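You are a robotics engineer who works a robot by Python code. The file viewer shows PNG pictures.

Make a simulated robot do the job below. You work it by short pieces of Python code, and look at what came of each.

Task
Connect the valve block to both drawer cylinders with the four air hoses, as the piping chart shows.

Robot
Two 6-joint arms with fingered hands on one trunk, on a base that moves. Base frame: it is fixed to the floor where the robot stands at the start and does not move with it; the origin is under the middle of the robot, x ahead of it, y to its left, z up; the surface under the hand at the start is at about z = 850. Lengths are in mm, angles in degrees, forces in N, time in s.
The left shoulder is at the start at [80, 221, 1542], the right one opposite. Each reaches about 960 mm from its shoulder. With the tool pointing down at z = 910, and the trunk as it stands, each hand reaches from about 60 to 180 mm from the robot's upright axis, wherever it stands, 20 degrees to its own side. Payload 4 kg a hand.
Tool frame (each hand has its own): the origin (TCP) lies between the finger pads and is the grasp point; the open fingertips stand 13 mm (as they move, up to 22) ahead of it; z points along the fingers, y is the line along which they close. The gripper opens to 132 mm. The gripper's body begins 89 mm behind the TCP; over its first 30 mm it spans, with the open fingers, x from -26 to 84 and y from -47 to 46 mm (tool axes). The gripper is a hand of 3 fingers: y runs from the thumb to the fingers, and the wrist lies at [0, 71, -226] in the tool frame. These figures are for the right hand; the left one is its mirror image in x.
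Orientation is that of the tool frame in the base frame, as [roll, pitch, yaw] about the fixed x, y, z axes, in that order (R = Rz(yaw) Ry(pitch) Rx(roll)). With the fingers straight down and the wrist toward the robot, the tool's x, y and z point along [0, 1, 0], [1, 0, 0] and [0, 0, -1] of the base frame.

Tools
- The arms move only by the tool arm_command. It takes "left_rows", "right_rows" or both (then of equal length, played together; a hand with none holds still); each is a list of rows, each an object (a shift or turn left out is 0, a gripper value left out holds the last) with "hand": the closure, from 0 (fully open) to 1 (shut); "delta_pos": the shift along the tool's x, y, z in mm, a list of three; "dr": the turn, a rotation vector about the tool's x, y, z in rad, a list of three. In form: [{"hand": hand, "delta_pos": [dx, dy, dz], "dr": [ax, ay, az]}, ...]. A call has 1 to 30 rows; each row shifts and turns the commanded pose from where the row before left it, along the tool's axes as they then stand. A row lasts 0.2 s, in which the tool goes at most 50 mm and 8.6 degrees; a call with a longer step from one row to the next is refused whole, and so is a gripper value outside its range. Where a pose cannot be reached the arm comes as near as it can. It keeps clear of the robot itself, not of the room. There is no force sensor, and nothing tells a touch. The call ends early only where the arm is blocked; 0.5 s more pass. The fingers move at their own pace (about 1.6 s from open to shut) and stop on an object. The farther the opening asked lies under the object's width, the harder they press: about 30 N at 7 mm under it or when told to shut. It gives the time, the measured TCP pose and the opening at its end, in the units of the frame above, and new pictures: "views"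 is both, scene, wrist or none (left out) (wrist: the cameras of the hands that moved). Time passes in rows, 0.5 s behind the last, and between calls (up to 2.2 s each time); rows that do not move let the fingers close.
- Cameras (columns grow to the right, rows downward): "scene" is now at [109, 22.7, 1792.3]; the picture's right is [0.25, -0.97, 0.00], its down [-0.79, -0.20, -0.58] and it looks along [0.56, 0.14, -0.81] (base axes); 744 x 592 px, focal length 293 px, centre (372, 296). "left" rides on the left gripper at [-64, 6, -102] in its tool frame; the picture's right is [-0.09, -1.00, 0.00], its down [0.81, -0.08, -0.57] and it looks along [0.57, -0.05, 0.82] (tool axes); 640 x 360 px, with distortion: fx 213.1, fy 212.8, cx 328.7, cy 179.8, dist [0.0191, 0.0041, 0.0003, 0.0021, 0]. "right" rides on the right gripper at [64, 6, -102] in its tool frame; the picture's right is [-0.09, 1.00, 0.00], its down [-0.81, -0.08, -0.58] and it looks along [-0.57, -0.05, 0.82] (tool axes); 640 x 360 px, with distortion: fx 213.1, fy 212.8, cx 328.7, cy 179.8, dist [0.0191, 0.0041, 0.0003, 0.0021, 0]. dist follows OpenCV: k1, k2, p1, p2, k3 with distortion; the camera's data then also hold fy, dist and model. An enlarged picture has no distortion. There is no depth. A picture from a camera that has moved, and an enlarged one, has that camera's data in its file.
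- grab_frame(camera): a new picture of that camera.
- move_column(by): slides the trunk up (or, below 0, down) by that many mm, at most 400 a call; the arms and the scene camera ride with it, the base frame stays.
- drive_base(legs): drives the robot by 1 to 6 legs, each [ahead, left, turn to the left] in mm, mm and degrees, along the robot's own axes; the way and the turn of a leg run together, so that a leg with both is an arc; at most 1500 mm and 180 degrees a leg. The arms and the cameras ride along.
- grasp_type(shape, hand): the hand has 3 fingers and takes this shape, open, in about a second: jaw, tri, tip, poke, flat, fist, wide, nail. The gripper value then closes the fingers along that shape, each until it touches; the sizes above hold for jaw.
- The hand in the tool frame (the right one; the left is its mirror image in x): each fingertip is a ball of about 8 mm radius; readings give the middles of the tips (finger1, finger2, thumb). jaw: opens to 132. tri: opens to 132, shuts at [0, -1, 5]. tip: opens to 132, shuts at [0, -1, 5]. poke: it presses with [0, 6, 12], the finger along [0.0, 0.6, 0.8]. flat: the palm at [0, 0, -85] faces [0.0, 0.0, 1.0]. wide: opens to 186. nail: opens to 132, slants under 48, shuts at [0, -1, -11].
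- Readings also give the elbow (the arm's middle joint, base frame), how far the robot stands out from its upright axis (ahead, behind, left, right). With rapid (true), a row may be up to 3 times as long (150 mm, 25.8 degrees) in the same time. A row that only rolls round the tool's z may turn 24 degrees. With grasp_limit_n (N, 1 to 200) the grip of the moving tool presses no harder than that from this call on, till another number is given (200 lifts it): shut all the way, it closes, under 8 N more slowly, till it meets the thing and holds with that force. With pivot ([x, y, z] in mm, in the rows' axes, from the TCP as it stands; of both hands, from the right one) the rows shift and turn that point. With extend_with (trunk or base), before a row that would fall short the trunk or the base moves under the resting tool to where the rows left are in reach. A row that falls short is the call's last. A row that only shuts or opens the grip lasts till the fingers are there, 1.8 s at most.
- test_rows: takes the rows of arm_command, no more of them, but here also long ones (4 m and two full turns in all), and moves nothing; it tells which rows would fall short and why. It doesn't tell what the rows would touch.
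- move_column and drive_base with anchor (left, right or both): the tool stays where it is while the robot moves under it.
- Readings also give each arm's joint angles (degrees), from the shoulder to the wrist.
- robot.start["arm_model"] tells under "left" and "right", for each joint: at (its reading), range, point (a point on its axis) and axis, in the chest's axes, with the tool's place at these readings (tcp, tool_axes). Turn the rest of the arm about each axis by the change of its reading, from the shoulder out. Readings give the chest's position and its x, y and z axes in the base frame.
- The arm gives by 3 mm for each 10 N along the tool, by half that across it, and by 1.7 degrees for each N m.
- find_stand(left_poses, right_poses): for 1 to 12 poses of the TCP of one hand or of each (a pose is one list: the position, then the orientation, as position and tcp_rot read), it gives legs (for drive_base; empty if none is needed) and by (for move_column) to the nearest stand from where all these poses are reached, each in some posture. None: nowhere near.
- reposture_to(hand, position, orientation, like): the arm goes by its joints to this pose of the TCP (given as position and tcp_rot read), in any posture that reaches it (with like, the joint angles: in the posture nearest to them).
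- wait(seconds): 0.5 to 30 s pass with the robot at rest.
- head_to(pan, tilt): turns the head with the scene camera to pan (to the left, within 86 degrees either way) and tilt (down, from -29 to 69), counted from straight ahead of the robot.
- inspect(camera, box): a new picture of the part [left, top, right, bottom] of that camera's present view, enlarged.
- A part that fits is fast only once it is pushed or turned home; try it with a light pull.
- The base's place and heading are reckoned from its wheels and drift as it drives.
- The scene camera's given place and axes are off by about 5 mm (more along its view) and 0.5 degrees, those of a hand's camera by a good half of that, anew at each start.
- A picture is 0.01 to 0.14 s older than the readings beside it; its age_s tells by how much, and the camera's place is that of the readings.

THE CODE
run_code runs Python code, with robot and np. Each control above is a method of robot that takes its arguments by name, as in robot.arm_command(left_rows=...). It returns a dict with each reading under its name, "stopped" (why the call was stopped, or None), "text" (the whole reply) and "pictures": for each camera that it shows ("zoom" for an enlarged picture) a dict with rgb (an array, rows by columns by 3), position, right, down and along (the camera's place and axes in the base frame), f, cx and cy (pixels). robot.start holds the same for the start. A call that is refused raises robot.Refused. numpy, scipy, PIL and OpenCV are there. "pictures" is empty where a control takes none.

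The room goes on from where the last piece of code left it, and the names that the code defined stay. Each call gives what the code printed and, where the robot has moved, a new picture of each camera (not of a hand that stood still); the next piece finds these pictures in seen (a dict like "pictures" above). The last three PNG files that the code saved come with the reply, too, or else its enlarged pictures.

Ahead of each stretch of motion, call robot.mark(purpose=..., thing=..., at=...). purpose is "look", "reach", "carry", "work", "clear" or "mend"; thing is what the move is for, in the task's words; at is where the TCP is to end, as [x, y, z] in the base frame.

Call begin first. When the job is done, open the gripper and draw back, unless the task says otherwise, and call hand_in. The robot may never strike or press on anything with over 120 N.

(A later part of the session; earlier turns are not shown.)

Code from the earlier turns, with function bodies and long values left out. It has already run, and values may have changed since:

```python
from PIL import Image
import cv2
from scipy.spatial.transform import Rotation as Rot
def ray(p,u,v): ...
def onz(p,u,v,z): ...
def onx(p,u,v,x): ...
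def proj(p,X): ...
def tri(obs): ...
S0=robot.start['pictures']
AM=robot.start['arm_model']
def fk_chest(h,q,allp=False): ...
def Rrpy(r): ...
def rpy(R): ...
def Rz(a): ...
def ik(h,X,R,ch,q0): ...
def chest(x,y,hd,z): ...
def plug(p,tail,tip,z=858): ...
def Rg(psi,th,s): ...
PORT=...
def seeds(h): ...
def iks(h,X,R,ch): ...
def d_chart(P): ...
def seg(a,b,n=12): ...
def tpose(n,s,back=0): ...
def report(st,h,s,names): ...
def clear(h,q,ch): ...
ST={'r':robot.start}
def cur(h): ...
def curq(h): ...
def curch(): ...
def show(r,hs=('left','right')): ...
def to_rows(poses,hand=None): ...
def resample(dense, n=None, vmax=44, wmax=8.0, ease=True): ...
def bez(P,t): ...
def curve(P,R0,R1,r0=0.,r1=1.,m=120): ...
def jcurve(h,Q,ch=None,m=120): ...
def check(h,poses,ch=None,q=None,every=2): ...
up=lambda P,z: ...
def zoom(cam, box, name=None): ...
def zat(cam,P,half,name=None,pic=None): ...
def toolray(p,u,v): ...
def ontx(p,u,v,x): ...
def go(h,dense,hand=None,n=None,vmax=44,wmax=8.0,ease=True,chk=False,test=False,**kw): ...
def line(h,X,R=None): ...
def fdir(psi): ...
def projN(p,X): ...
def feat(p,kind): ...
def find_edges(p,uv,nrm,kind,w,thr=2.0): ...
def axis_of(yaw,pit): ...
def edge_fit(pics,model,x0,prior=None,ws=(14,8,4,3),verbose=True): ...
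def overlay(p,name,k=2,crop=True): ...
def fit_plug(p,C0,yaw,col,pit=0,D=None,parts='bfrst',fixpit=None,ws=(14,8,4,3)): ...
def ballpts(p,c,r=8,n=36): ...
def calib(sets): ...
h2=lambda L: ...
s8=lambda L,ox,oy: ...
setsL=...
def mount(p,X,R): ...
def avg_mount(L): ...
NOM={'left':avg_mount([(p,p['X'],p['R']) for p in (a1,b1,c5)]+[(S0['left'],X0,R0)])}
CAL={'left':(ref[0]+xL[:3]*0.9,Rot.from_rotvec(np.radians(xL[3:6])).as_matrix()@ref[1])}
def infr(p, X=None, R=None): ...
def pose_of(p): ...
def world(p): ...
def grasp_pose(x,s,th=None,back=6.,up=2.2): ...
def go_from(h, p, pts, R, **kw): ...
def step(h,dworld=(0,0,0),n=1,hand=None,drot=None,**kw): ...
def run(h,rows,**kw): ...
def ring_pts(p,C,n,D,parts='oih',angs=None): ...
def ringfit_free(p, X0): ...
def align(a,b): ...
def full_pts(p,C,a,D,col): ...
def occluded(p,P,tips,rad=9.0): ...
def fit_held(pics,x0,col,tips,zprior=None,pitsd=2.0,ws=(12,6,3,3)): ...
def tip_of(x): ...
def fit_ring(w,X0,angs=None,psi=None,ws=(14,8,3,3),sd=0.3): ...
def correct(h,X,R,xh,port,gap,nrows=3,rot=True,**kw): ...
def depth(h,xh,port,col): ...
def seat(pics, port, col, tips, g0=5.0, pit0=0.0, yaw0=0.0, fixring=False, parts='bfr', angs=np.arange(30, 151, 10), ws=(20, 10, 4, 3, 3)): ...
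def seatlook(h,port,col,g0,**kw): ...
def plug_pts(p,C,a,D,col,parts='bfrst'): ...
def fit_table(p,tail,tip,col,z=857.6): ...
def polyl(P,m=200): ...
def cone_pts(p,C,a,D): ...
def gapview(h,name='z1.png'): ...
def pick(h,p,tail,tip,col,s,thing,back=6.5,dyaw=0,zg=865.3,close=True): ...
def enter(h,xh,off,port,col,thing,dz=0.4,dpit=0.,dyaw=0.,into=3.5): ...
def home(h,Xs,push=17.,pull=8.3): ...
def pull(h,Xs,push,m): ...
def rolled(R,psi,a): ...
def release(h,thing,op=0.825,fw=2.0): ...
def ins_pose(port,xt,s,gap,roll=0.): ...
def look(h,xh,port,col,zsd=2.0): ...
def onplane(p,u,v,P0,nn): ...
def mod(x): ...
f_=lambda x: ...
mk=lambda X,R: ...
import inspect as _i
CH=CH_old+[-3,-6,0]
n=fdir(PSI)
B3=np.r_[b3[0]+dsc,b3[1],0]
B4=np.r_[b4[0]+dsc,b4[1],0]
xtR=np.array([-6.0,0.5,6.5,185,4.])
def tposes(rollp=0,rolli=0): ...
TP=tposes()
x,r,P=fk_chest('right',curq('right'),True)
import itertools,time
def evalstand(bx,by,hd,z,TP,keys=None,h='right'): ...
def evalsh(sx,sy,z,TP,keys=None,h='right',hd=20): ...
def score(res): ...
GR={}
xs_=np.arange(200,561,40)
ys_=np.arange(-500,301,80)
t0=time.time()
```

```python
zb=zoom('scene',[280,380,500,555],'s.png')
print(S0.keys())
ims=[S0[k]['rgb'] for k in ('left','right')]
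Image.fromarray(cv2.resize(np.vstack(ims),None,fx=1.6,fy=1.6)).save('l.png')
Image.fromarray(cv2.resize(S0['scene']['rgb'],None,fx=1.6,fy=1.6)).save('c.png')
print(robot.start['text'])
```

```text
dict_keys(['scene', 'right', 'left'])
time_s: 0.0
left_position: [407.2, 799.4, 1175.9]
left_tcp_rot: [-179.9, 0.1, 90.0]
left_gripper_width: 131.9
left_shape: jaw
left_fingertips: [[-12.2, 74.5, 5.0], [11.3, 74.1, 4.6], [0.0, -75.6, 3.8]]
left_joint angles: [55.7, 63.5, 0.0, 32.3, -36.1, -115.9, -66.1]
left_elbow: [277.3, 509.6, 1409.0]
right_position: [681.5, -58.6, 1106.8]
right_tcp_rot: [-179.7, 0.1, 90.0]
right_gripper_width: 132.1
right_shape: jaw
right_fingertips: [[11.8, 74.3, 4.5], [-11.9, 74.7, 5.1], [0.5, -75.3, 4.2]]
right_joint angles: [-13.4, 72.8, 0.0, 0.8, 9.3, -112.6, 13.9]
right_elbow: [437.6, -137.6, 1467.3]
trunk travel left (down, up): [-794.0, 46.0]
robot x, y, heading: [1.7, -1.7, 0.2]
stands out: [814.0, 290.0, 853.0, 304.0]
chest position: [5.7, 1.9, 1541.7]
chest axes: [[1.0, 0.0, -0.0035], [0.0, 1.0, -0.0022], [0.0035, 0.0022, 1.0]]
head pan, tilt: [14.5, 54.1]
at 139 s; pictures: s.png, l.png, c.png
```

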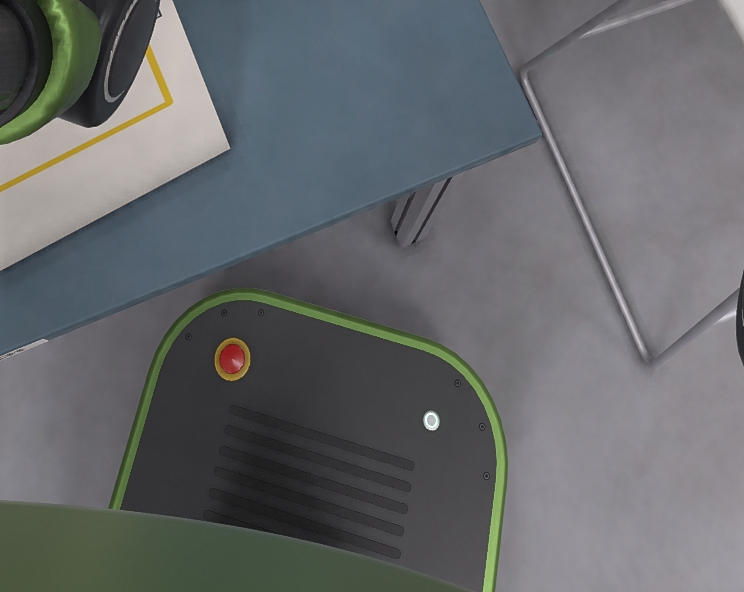

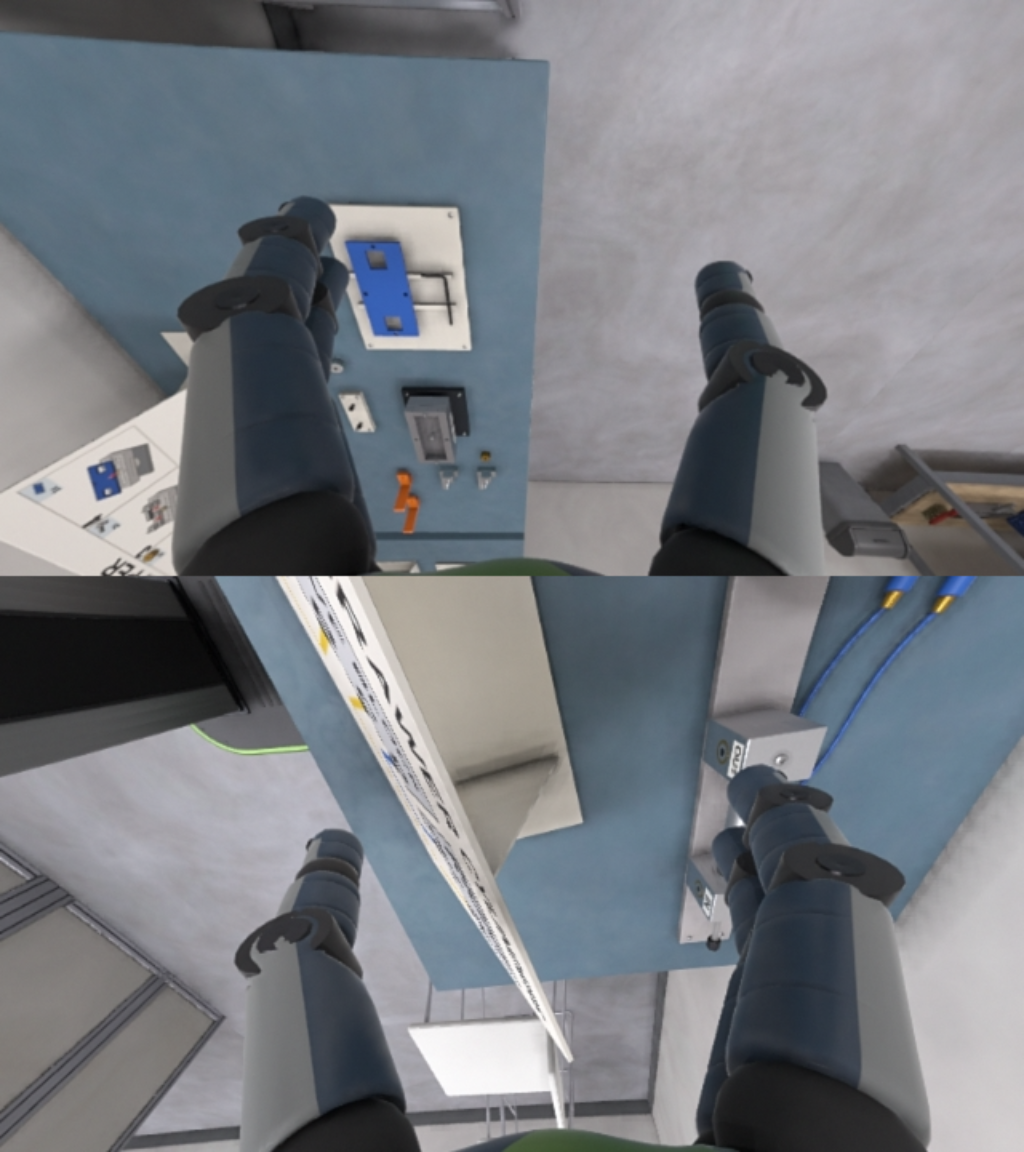

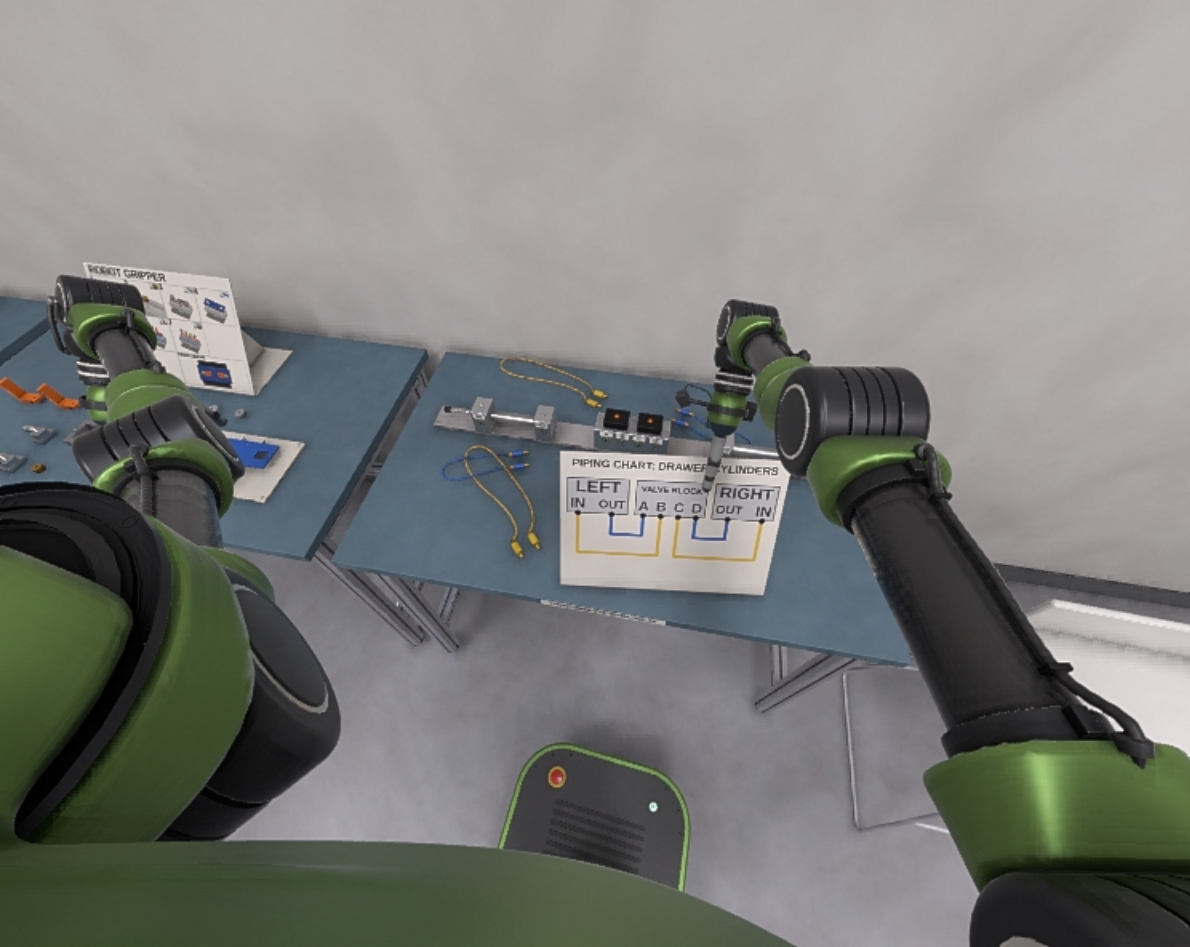

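```python
r=ST['r'];bx,by,hd=r['robot x, y, heading']
tob=lambda P:Rz(-hd)@(np.array(P)-[bx,by,0])
rim=[(110,508),(152,370),(175,322),(210,296),(250,288),(345,316),(440,343),(480,374),(503,425),(507,470),(494,590)]
pr=S0['right']
for z in (200,250,300,350):
    print(z,[tob(onz(zb,*a,z))[:2].round().astype(int).tolist() for a in rim])
    print('   start',[onz(pr,u/1.6,(v-576)/1.6,z)[:2].round().astype(int).tolist() for u,v in [(192,728),(215,748),(245,754),(305,749)]],'col',[onz(pr,u/1.6,(v-576)/1.6,z)[:2].round().astype(int).tolist() for u,v in [(246,712),(262,690),(230,685)]])
print('leg',[onz(zb,*a,0).round() for a in [(390,232),(405,248),(420,240)]])
print('edge',[onz(zb,*a,851).round() for a in [(0,352),(270,243),(541,134)]])
# column edges at table height: rays of the silhouette
for u,v in [(0,775),(120,742),(0,720),(115,700),(0,620),(90,607),(180,600),(205,578)]:
    o,d=ray(pr,u/1.6,(v-576)/1.6);print((u,v),[ (o+d*(x-o[0])/d[0]).round().astype(int).tolist() for x in (100,0,-100)])
```

```text
200 [[-37, 251], [117, 249], [178, 237], [221, 199], [245, 147], [245, 7], [247, -129], [225, -188], [177, -227], [130, -238], [8, -239]]
   start [[-269, -158], [-241, -215], [-166, -238], [14, -238]] col [[-98, -129], [-26, -81], [-101, -64]]
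250 [[-32, 244], [117, 242], [176, 230], [218, 194], [241, 143], [241, 7], [243, -124], [222, -182], [174, -219], [129, -230], [11, -231]]
   start [[-222, -150], [-195, -204], [-124, -226], [47, -226]] col [[-59, -123], [10, -77], [-62, -61]]
300 [[-28, 237], [116, 235], [174, 224], [214, 188], [236, 139], [237, 8], [239, -119], [218, -175], [172, -211], [129, -223], [14, -223]]
   start [[-174, -142], [-149, -193], [-81, -214], [81, -214]] col [[-20, -116], [45, -73], [-23, -57]]
350 [[-23, 229], [116, 228], [172, 217], [211, 183], [232, 135], [233, 8], [234, -115], [215, -169], [170, -204], [128, -215], [17, -215]]
   start [[-127, -134], [-103, -182], [-39, -202], [114, -202]] col [[19, -109], [81, -69], [16, -54]]
leg [array([ 543., -441.,    0.]), array([ 514., -457.,    0.]), array([ 518., -485.,    0.])]
edge [array([444.,  -9., 851.]), array([ 462., -245.,  851.]), array([ 480., -511.,  851.])]
(0, 775) [[100, -88, 834], [0, -104, 770], [-100, -120, 706]]
(120, 742) [[100, -87, 705], [0, -103, 620], [-100, -118, 534]]
(0, 720) [[100, -40, 795], [0, -48, 725], [-100, -56, 655]]
(115, 700) [[100, -39, 672], [0, -46, 581], [-100, -54, 490]]
(0, 620) [[100, 47, 723], [0, 55, 640], [-100, 62, 557]]
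(90, 607) [[100, 64, 618], [0, 75, 517], [-100, 85, 417]]
(180, 600) [[100, 81, 463], [0, 93, 336], [-100, 106, 209]]
(205, 578) [[100, 116, 378], [0, 135, 237], [-100, 153, 95]]
at 139 s; pictures: none, as the robot has not moved
```

```python
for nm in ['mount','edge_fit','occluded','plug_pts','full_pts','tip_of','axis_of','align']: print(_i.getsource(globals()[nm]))
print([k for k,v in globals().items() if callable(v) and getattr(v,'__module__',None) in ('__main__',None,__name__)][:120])
pr=robot.grab_frame(camera='right')['pictures']['right'];X,R=cur('right');tips=ST['r']['right_fingertips']
print([proj(pr,X+R@t) for t in tips])
RA=[zoom('right',[u-53,v-30,u+54,v+30],f'z{i}.png') for i,(u,v) in enumerate([proj(pr,X+R@t) for t in tips])]
RAt=tips
```

```text
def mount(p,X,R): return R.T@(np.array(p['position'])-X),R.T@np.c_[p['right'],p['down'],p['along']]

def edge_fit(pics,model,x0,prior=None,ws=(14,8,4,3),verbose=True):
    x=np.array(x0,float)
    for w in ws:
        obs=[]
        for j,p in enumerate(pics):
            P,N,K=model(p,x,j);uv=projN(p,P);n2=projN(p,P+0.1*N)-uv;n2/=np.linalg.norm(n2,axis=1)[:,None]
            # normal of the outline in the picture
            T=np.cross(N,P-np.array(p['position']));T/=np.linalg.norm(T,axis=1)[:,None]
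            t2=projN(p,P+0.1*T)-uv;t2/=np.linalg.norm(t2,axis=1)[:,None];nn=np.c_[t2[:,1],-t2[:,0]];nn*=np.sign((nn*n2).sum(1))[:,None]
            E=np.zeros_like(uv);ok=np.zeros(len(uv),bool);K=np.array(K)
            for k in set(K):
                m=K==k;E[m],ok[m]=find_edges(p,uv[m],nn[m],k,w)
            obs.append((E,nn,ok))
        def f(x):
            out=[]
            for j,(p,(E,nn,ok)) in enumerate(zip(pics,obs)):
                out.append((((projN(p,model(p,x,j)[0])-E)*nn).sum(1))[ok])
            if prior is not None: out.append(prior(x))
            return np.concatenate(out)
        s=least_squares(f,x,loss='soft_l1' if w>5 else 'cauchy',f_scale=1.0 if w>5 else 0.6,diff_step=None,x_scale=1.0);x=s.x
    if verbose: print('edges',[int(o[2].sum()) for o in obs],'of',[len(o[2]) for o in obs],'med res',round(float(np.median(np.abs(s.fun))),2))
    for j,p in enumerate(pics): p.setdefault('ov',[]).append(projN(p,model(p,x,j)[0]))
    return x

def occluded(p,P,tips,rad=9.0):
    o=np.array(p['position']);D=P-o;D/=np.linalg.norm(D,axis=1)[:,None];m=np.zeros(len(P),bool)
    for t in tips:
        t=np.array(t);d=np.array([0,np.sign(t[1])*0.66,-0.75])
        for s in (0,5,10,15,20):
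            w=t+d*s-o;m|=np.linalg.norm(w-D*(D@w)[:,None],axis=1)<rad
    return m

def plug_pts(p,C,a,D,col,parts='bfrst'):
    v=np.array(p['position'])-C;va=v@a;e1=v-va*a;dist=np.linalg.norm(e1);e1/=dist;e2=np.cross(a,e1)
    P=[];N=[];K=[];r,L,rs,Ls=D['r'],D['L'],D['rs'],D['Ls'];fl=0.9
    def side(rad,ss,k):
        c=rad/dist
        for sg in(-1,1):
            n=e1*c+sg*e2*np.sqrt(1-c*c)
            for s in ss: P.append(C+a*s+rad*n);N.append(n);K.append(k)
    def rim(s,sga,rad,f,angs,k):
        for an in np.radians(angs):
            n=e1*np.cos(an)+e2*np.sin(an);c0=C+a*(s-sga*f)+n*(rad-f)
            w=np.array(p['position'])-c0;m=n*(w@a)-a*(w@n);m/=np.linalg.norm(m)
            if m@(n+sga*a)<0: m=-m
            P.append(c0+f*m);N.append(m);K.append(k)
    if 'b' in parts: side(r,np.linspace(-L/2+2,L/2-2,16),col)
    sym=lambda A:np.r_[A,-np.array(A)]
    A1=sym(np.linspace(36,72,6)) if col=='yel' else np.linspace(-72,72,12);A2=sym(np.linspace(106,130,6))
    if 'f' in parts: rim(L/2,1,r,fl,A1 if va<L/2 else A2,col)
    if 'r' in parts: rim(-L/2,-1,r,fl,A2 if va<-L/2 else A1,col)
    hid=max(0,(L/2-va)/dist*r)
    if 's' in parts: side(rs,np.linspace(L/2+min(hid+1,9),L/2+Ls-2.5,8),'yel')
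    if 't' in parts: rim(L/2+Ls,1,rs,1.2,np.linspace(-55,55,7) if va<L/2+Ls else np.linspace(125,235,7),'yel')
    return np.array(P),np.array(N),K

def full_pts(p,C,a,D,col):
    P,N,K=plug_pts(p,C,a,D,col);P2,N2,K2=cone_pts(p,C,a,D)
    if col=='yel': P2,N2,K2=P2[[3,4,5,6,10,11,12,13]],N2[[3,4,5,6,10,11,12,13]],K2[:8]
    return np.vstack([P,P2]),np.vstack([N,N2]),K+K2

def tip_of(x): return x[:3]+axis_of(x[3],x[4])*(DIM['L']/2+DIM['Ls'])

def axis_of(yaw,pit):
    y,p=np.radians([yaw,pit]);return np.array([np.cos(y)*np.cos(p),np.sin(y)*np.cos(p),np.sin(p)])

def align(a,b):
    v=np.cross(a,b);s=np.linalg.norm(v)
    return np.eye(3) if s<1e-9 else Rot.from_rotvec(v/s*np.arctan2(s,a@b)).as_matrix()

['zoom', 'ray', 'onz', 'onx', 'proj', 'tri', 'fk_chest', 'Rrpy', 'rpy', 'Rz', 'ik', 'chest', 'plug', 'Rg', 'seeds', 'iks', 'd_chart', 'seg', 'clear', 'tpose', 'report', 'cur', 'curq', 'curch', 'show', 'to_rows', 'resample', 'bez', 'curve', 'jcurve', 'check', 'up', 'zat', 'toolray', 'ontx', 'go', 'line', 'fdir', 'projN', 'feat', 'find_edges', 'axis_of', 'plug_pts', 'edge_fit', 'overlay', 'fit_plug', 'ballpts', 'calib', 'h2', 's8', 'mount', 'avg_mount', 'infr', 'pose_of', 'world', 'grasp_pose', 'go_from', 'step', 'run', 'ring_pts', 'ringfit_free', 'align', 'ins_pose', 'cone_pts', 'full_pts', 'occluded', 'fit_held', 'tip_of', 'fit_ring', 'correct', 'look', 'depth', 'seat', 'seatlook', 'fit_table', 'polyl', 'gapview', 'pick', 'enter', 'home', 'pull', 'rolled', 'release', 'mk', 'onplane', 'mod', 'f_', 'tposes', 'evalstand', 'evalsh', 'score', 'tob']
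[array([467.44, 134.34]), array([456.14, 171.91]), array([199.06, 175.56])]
at 139 s; pictures: z0.png, z1.png, z2.png
```

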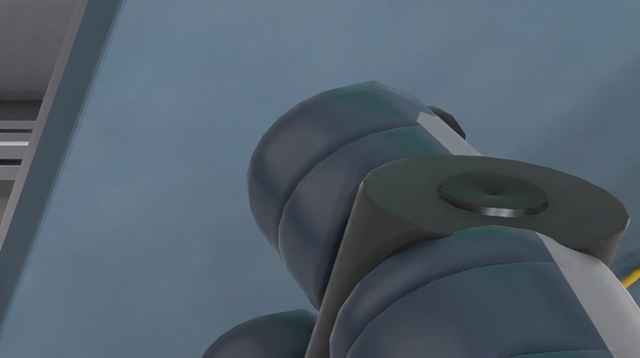

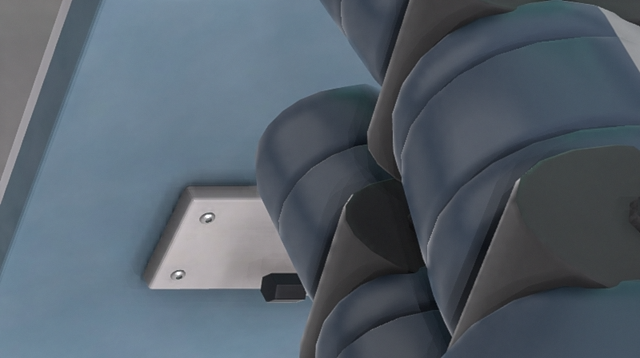

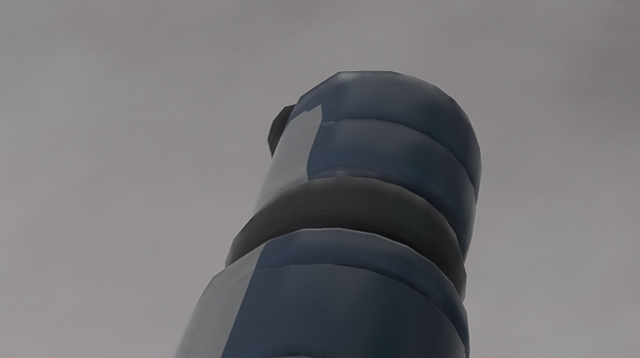

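```python
RS=[(S0['right'],np.array(robot.start['right_position']),Rrpy(robot.start['right_tcp_rot'])),(RA[0],)+cur('right')]
X0,R0=cur('left');X0=X0+2*n
Rend=Rz(-48)@R0
denseL=curve([X0,X0+[-4,0,70],[815,-272,1080],[800,-272,1190],[765,-265,1190]],R0,Rend,r0=0.15,r1=1.0)
P=resample(denseL);qL=check('left',P,every=1)
qR=curq('right')
for f in np.linspace(0,1,18):
    b=np.array([220,-207])+f*np.array([55,-48]);h_=-30.3+f*85.3;ch=chest(b[0],b[1],h_,1579)
    leg=Rz(-h_)@np.array([512-b[0],-441-b[1],0]);dl=np.linalg.norm(np.maximum(np.abs(leg[:2])-130,0))-115
    print(round(h_),clear('left',qL,ch)[:2],clear('right',qR,ch)[:2],'leg',round(dl),(ch[1]@fk_chest('left',qL)[0]+ch[0]).round(),(ch[1]@fk_chest('right',qR)[0]+ch[0]).round())
for k,(q,e,c) in evalstand(275,-255,55,1579,TP).items(): print(' ',k,q.round(),round(e,1),c)
for k,(q,e,c) in evalstand(275,-255,55,1579,tposes(0,55),['ROUT0','ROUT1']).items(): print(' ',k,q.round(),round(e,1),c)
```

```text
0 [ 837. -268.  905.] [-3, 24, 0, 52, -35, -96, -54] e 0.0 ('fore', 28)
1 [ 837. -268.  919.] [-3, 22, 0, 56, -35, -99, -55] e 0.0 ('fore', 31)
2 [ 834. -268.  950.] [-4, 21, 0, 65, -36, -104, -59] e 0.0 ('fore', 41)
3 [ 830. -269.  991.] [-4, 18, 0, 75, -38, -108, -67] e 0.0 ('fore', 57)
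4 [ 824. -270. 1031.] [-5, 16, 0, 85, -41, -110, -77] e 0.0 ('cam', 56)
5 [ 817. -271. 1072.] [-6, 15, 0, 93, -43, -111, -87] e 0.0 ('cam', 66)
6 [ 811. -272. 1112.] [-6, 14, 0, 101, -44, -112, -97] e 0.0 ('cam', 91)
7 [ 804. -272. 1152.] [-7, 15, 0, 107, -45, -113, -107] e 0.0 ('fing', 108)
8 [ 790. -270. 1180.] [-7, 14, 0, 114, -44, -113, -116] e 0.0 ('fing', 104)
9 [ 774. -267. 1189.] [-8, 12, 0, 119, -43, -113, -121] e 0.0 ('fing', 96)
10 [ 765. -265. 1190.] [-8, 10, 0, 121, -42, -112, -123] e 0.0 ('fing', 90)
-30 ('fing', 90) ('el', 436) leg 125 [ 766. -263. 1191.] [ 518. -763. 1245.]
-25 ('fing', 73) ('el', 413) leg 115 [ 772. -218. 1191.] [ 568. -737. 1245.]
-20 ('fing', 71) ('el', 389) leg 102 [ 774. -173. 1191.] [ 616. -708. 1245.]
-15 ('fing', 76) ('el', 365) leg 87 [ 772. -128. 1191.] [ 661. -675. 1245.]
-10 ('fing', 79) ('el', 340) leg 73 [ 766.  -84. 1191.] [ 703. -638. 1245.]
-5 ('fing', 79) ('el', 314) leg 62 [ 755.  -40. 1191.] [ 741. -598. 1245.]
0 ('fing', 76) ('el', 288) leg 52 [ 740.    1. 1191.] [ 776. -555. 1245.]
5 ('fing', 70) ('el', 262) leg 45 [ 722.   42. 1191.] [ 806. -510. 1245.]
10 ('fing', 63) ('el', 235) leg 42 [ 700.   80. 1191.] [ 832. -463. 1245.]
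15 ('fing', 54) ('el', 209) leg 41 [ 674.  115. 1191.] [ 853. -413. 1245.]
20 ('fing', 47) ('el', 183) leg 43 [ 646.  148. 1191.] [ 870. -363. 1245.]
25 ('fing', 44) ('el', 157) leg 48 [ 614.  178. 1191.] [ 882. -311. 1245.]
30 ('fing', 50) ('el', 134) leg 55 [ 579.  205. 1191.] [ 889. -259. 1245.]
35 ('fing', 66) ('el', 111) leg 60 [ 542.  229. 1191.] [ 891. -206. 1245.]
40 ('fing', 93) ('el', 92) leg 62 [ 503.  249. 1191.] [ 889. -154. 1245.]
45 ('fing', 128) ('el', 76) leg 63 [ 462.  265. 1191.] [ 882. -103. 1245.]
50 ('fing', 166) ('el', 64) leg 60 [ 420.  277. 1191.] [ 870.  -53. 1245.]
55 ('fing', 204) ('el', 58) leg 56 [ 376.  285. 1191.] [ 853.   -4. 1245.]
  b3 [ 20.  42.   0.  12. -53. -32. -93.] 1.2 ('fore', 110, array([ 729., -159., 1324.]))
  b4 [  17.   28.    0.   38.  -42.  -43. -103.] 0.0 ('fore', 43, array([ 665., -187., 1265.]))
  D0 [  -4.   23.    0.   54.  -28. -106.  -39.] 0.0 ('fore', 16, array([ 595., -162., 1249.]))
  D1 [  -1.   27.    0.   47.  -29. -102.  -41.] 0.0 ('fore', 33, array([ 617., -146., 1264.]))
  ROUT0 [  10.    2.    0.   82.  -35. -105.  -56.] 0.0 ('fore', -13, array([ 536., -281., 1205.]))
  ROUT1 [  13.    6.    0.   78.  -36. -102.  -58.] 0.0 ('fore', -7, array([ 557., -266., 1210.]))
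  ROUT0 [ 45. -11.   0.  88.  15. -70. -88.] 0.0 ('fore', 33, array([ 470., -321., 1203.]))
  ROUT1 [ 45.  -6.   0.  83.  15. -70. -89.] 0.0 ('fore', 36, array([ 501., -316., 1202.]))
at 139 s; pictures: none, as the robot has not moved
```

```python
release('left','yellow hose at RIGHT IN')
pg=gapview('left','z1.png')
robot.mark(purpose='clear',thing='yellow hose at RIGHT IN',at=[765,-265,1190])
X0,R0=cur('left');Rend=Rz(-48)@R0
denseL=curve([X0,X0+[-4,0,70],[815,-272,1080],[800,-272,1190],[765,-265,1190]],R0,Rend,r0=0.15,r1=1.0)
m_=len(resample(denseL))-1
hv=np.r_[[0.825]*2,np.linspace(0.825,0,m_-1)[1:]]
r=go('left',denseL,hand=hv)
```

```text
t 139.9 stopped None base [219.7, -207.1, -30.3] chest [223.7, -209.2, 1579.7]
  left [836.0, -270.4, 905.7] [-179.9, -3.7, -1.5] w 23.9 q [-3.9, 22.6, 0.0, 54.1, -34.9, -96.8, -53.8] tips [[-11.7, 19.6, 5.8], [12.5, 20.1, 5.2], [-0.4, -22.1, 4.6]]
t 142.5 stopped None base [219.8, -207.1, -30.3] chest [223.2, -208.9, 1579.7]
  left [764.4, -263.1, 1189.8] [-179.8, -4.0, -49.3] w 131.2 q [-8.7, 9.7, 0.0, 122.1, -42.6, -112.5, -122.6] tips [[-11.9, 73.4, 5.8], [11.3, 72.7, 5.0], [-0.2, -74.0, 4.0]]
at 143 s; pictures: scene, left, z1.png
```

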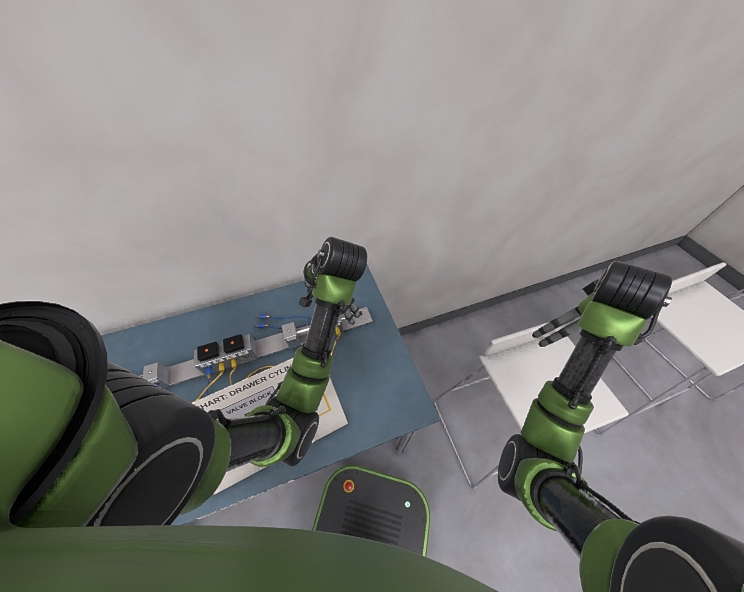

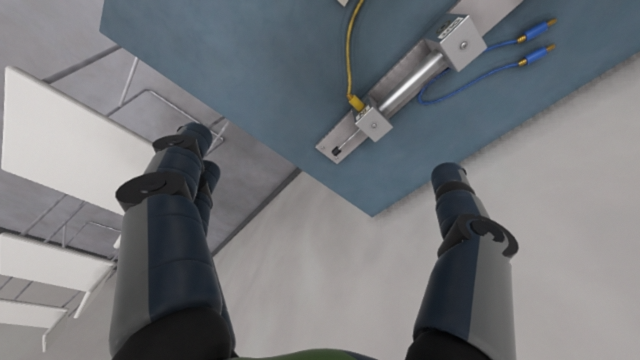

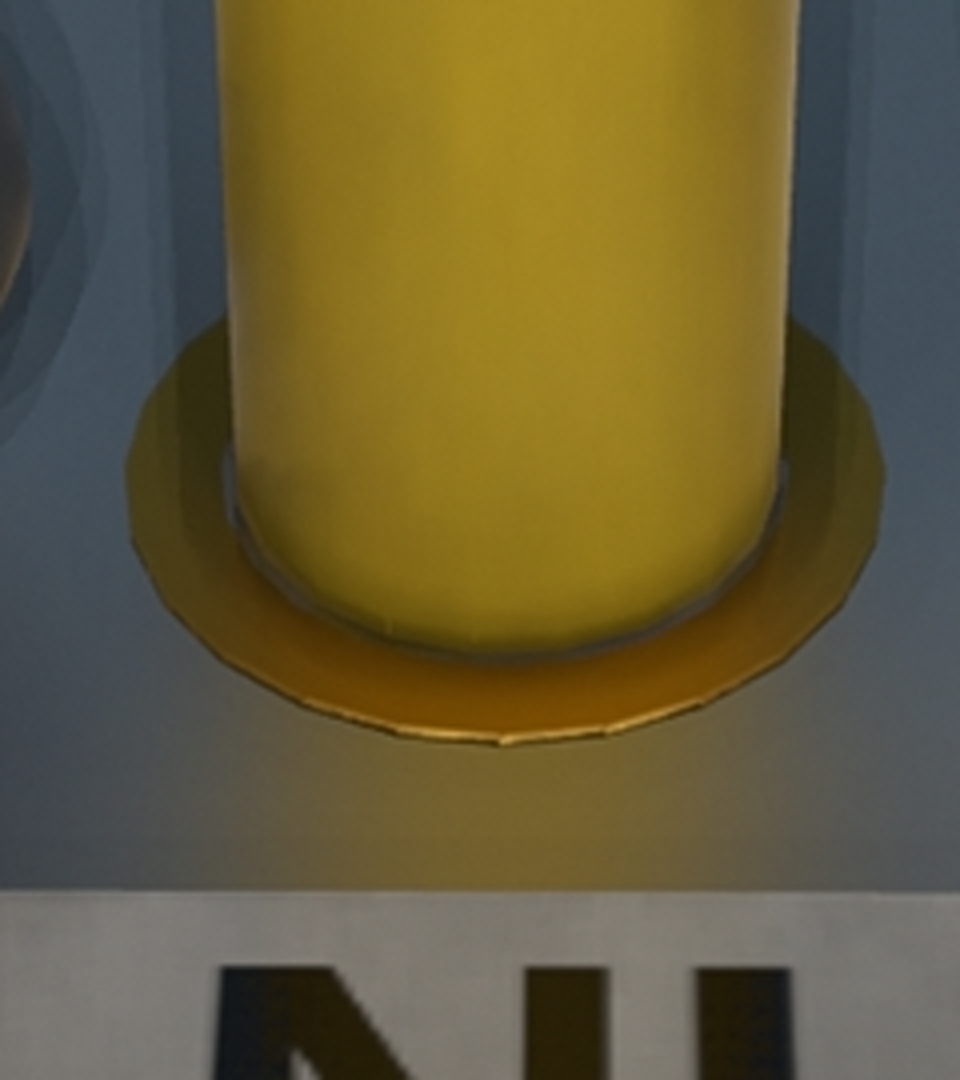

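```python
robot.mark(purpose='reach',thing='blue hose for D and RIGHT OUT',at=[848,0,1243])
r=robot.drive_base(legs=[[0,0,86.3],[-15.4,-75.5,0]]);show(r)
r=robot.head_to(pan=-28,tilt=54);show(r)
print(clear('right',curq('right'),curch()))
```

```text
t 148.2 stopped None base [276.9, -261.9, 57.4] chest [278.6, -255.5, 1579.3]
  left [354.6, 281.5, 1190.5] [-179.9, -3.8, 38.0] w 131.5 q [-8.7, 9.8, 0.0, 122.0, -42.5, -112.4, -122.9] tips [[-11.8, 74.1, 4.6], [12.5, 74.1, 5.0], [0.4, -74.9, 3.6]]
  right [846.6, 18.2, 1242.9] [179.9, 9.7, -82.7] w 132.1 q [11.9, 16.3, 0.0, 123.4, -17.5, -101.4, -147.7] tips [[11.8, 74.3, 4.5], [-11.9, 74.7, 5.1], [0.5, -75.3, 4.2]]
t 149.7 stopped None base [276.8, -261.9, 57.4] chest [279.3, -258.2, 1578.9]
  left [355.9, 281.0, 1189.5] [-179.8, -3.8, 38.0] w 131.5 q [-8.7, 9.8, 0.0, 122.0, -42.6, -112.4, -122.9] tips [[-11.8, 74.1, 4.6], [12.5, 74.1, 5.0], [0.4, -74.9, 3.6]]
  right [847.6, 16.2, 1243.9] [179.9, 9.7, -82.8] w 132.1 q [11.9, 16.3, 0.0, 123.5, -17.4, -101.4, -147.7] tips [[11.8, 74.3, 4.5], [-11.9, 74.7, 5.1], [0.5, -75.3, 4.2]]
('el', 55, array([ 607., -214., 1229.]))
at 150 s; pictures: scene, right, left
```

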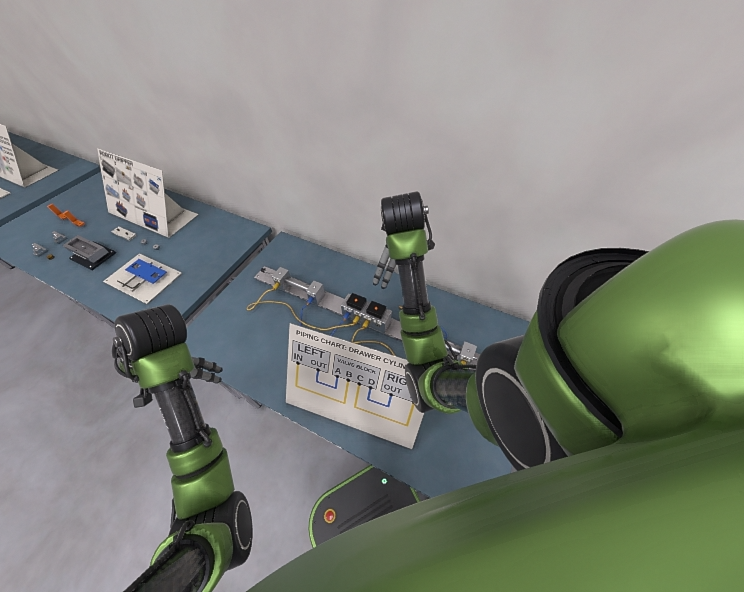

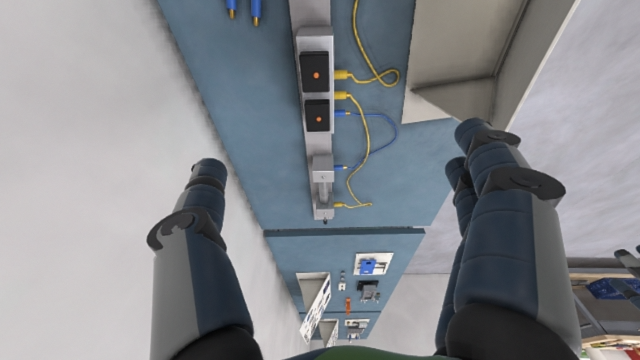

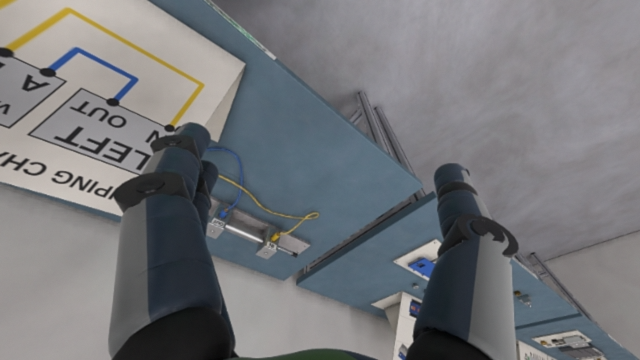

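```python
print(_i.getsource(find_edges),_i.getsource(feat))
pr=robot.grab_frame(camera='right')['pictures']['right'];X,R=cur('right');tips=ST['r']['right_fingertips']
RB=[zoom('right',[u-53,v-30,u+54,v+30]) for i,(u,v) in enumerate([proj(pr,X+R@t) for t in tips])];RBt=tips
RS.append((RB[0],X,R))
for a in RS: print(mount(*a)[0], Rot.from_matrix(mount(*a)[1]).as_rotvec(degrees=True))
NOM['right']=avg_mount(RS);CAL['right']=NOM['right']
for i,(p,t) in enumerate(zip(RB,tips)):
    q=infr(p);q['ov']=[projN(q,ballpts(q,np.array(t)))];overlay(q,f'z{i}.png')
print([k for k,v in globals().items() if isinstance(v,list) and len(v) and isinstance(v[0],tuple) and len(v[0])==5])
```

```text
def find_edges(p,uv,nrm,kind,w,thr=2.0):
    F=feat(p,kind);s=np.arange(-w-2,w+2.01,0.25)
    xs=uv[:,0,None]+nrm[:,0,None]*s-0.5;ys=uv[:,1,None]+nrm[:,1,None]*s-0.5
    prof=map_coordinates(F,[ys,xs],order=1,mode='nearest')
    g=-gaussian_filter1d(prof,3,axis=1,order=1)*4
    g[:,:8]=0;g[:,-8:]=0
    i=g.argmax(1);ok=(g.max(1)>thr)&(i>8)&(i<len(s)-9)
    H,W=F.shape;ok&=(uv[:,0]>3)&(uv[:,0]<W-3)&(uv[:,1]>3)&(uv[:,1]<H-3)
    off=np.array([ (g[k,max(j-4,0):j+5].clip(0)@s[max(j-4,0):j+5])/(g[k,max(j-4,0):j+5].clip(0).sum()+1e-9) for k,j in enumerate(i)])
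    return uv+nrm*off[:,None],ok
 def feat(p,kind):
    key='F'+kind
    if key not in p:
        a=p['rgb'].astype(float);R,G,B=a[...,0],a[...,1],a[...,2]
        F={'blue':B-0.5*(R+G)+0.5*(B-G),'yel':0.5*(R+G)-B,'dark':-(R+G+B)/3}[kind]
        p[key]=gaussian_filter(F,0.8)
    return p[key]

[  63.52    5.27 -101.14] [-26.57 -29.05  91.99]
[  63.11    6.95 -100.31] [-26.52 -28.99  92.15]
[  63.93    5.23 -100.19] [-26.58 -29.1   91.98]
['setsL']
at 150 s; pictures: z0.png, z1.png, z2.png
```

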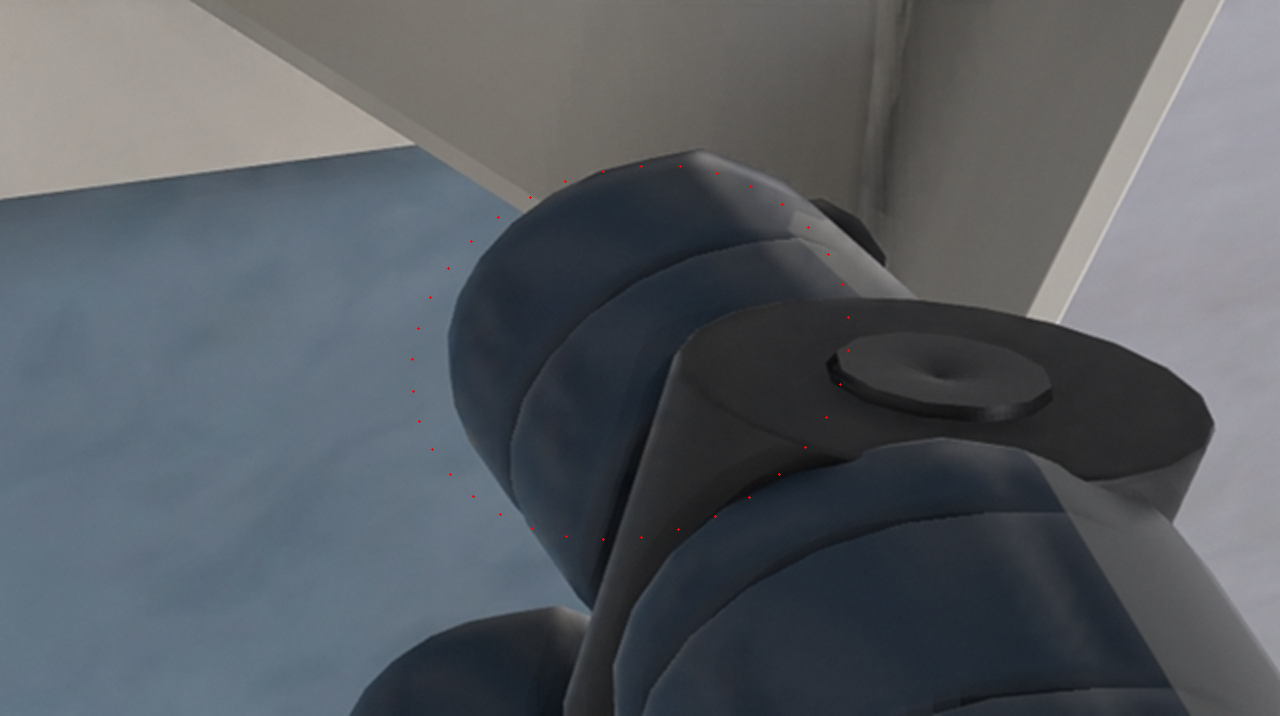

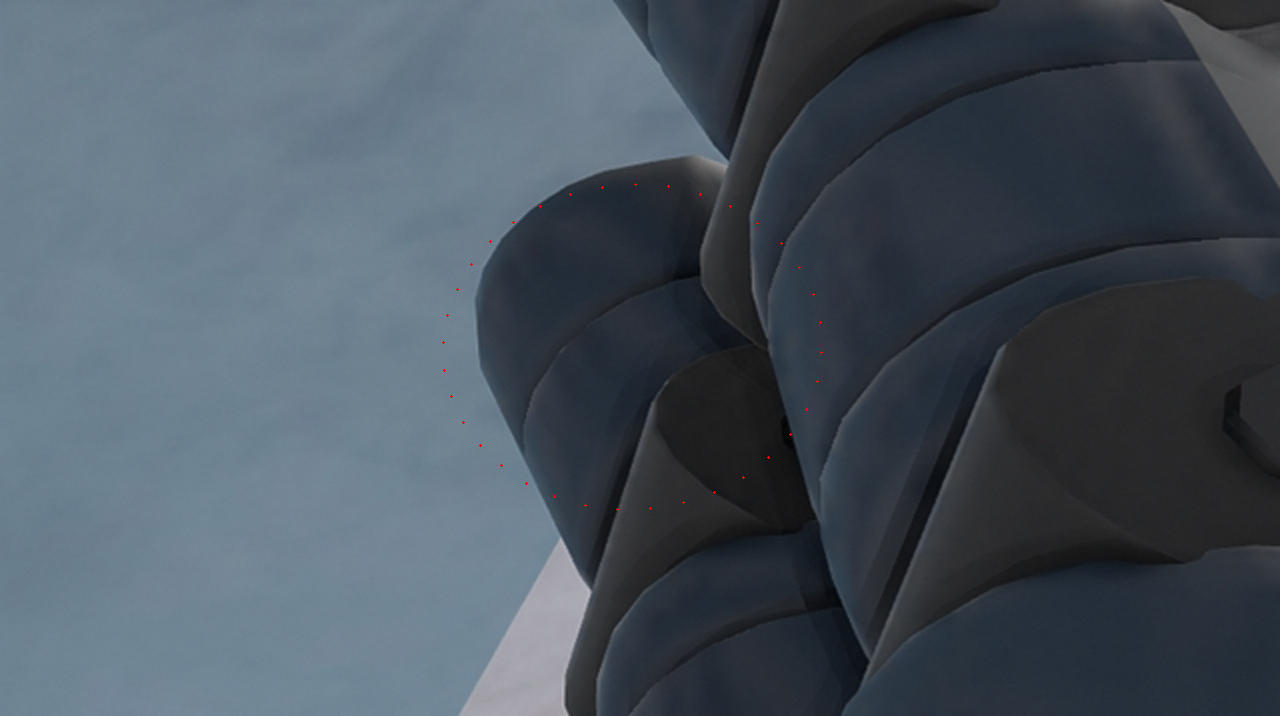

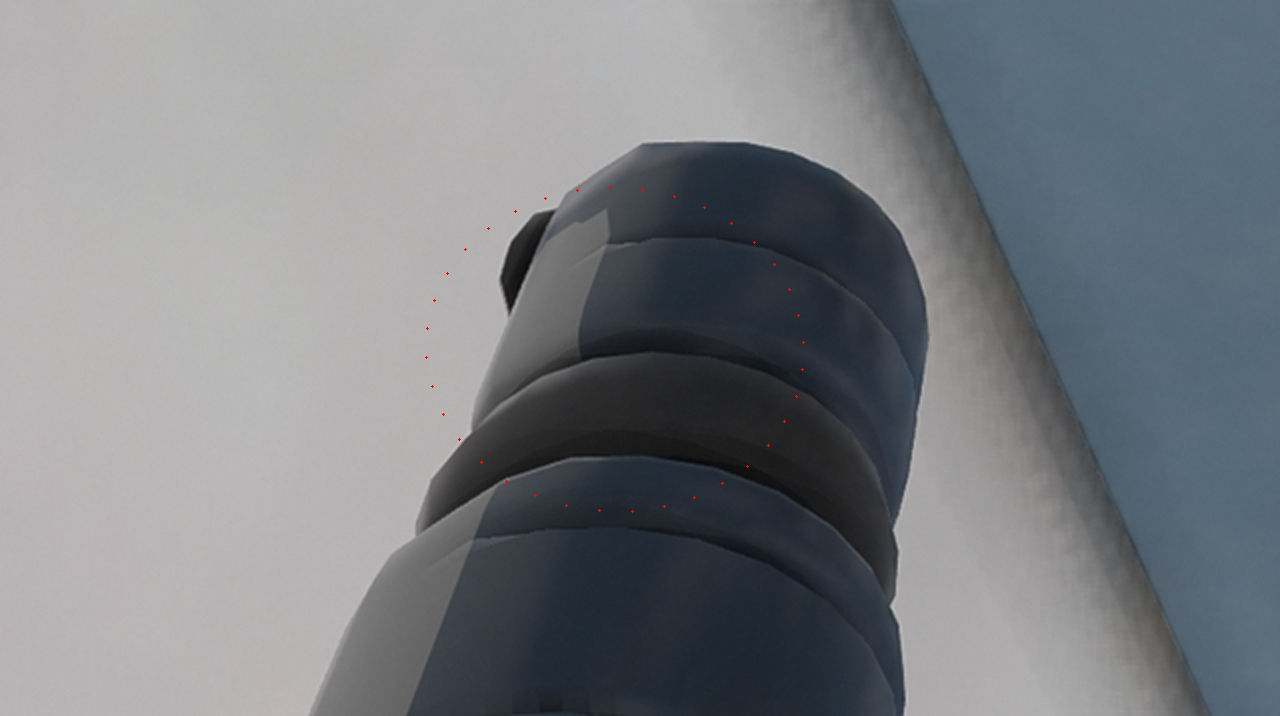

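```python
pts=[[(452,390),(448,340),(456,296),(478,256),(523,213),(565,186),(610,168),(660,157),(750,170)],
[(481,355),(475,305),(484,270),(508,232),(542,203),(575,182),(625,167)],
[(570,192),(605,165),(690,142),(745,142),(795,154),(845,182),(885,218),(912,258),(926,305)]]
setsR=[(infr(p),np.zeros(3),np.eye(3),[t],[np.array(pp)/2]) for p,t,pp in zip(RB,RBt,pts)]
cR=calib(setsR)
print(len(setsL),[ (np.round(s[3]).tolist(),[len(a) for a in s[4]]) for s in setsL])
calib(setsL)
for s in setsL: calib([s])
```

```text
[ 0.84 -3.8  -3.72  0.19 -0.01 -0.4   8.35] [0.49 0.71 0.49 0.22 0.24 0.13 0.2 ] rms 0.22100922158431424
2 [([[-12.0, 20.0, 5.0], [12.0, 20.0, 4.0], [0.0, -21.0, 4.0]], [4, 4, 4]), ([[-12.0, 74.0, 5.0], [11.0, 74.0, 5.0], [0.0, -76.0, 4.0]], [4, 4, 4])]
[-3.95  0.44 -5.01  0.29  0.04  0.12  7.82] [0.54 0.53 0.49 0.18 0.24 0.15 0.12] rms 0.7409718224423849
[-1.88 -0.1  -4.37 -0.08  0.02 -0.12  8.3 ] [1.25 0.58 1.82 0.24 0.25 0.23 0.18] rms 0.22990745694522038
[-4.65 -0.28 -4.23  0.1  -0.05  0.11  8.16] [0.57 0.73 0.7  0.22 0.24 0.17 0.26] rms 0.23986835709506857
at 150 s; pictures: none, as the robot has not moved
```

```python
def setcal(h,c):
    t,M=NOM[h];CAL[h]=(t+c[:3],Rot.from_rotvec(np.radians(c[3:6])).as_matrix()@M)
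setcal('right',cR)
za=zoom('right',[205,0,419,120],'z0.png');wa=world(za)
zb=zoom('right',[280,110,494,230],'z1.png');wb=world(zb)
zs=zoom('scene',[240,255,490,454],'z2.png')
print(projN(wa,B3[:3]),projN(wa,B4[:3]),projN(wa,[[897,27,935],[840,24,935]]),projN(wa,PORT['D']))
print(projN(zs,CH))
```

```text
[[89.13 29.28]] [[161.06  49.61]] [[278.16 132.92]
 [383.56 131.19]] [[387.  169.6]]
[[136.7  441.42]
 [515.07 574.47]
 [585.99 338.32]
 [143.57 207.1 ]]
at 150 s; pictures: z0.png, z1.png, z2.png
```

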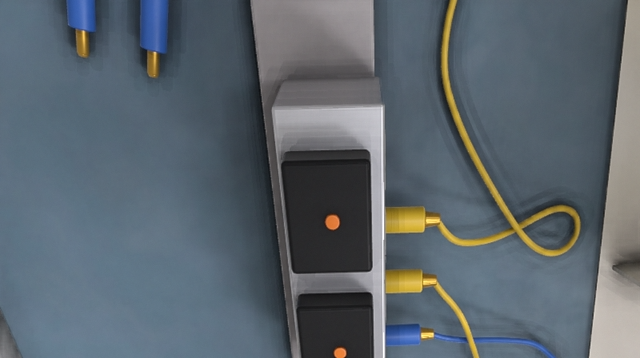

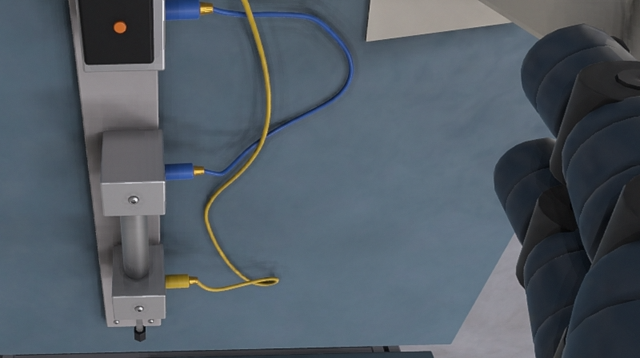

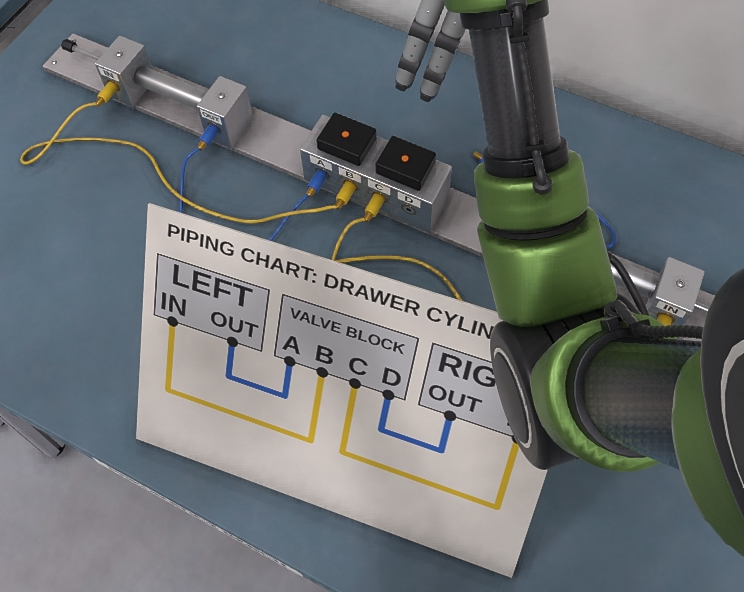

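```python
for a in [(273,107),(384,104)]: print(onz(wa,*a,935))
print('tips',onz(wa,83,55,859),onz(wa,153,77,859),'old',B3[:3]+26.5*fdir(B3[3]),B4[:3]+26.5*fdir(B4[3]))
Cc=onz(wa,385,219,902);Bc=onz(wa,386,281,902);Lo=onz(wb,165,172,902);Li=onz(wb,165,282,902);print(Cc,Bc,Lo,Li)
for P in (Lo,Li): print(np.degrees(np.arctan2(*(P-Cc)[1::-1]))-90,np.linalg.norm(P-Cc))
print('scene D',onz(zs,410,209,902),'RIN top',onz(zs,681,283,936),'LIN top',onz(zs,119,54,936),'chart',onz(zs,137,438,851),onz(zs,513,577,851),onz(zs,148,203,1118))
print('chart base corner',onz(wb,366,42,853))
```

```text
[899.01  15.18 935.  ]
[840.46  11.57 935.  ]
tips [1018.68    8.29  859.  ] [979.16  17.58 859.  ] old [1016.84   21.89  859.  ] [977.17  29.78 859.  ]
[835.03  79.86 902.  ] [832.04 119.86 902.  ] [820.94 318.5  902.  ] [811.73 477.55 902.  ]
3.3784007796385396 239.0594278230324
3.3531107473476425 398.3697679698672
scene D [840.95  49.81 902.  ] RIN top [ 888.91 -268.29  936.  ] LIN top [840.99 495.01 936.  ] chart [466.53 185.08 851.  ] [ 544.91 -231.92  851.  ] [ 613.59  211.21 1118.  ]
chart base corner [654.01 209.07 853.  ]
at 150 s; pictures: none, as the robot has not moved
```

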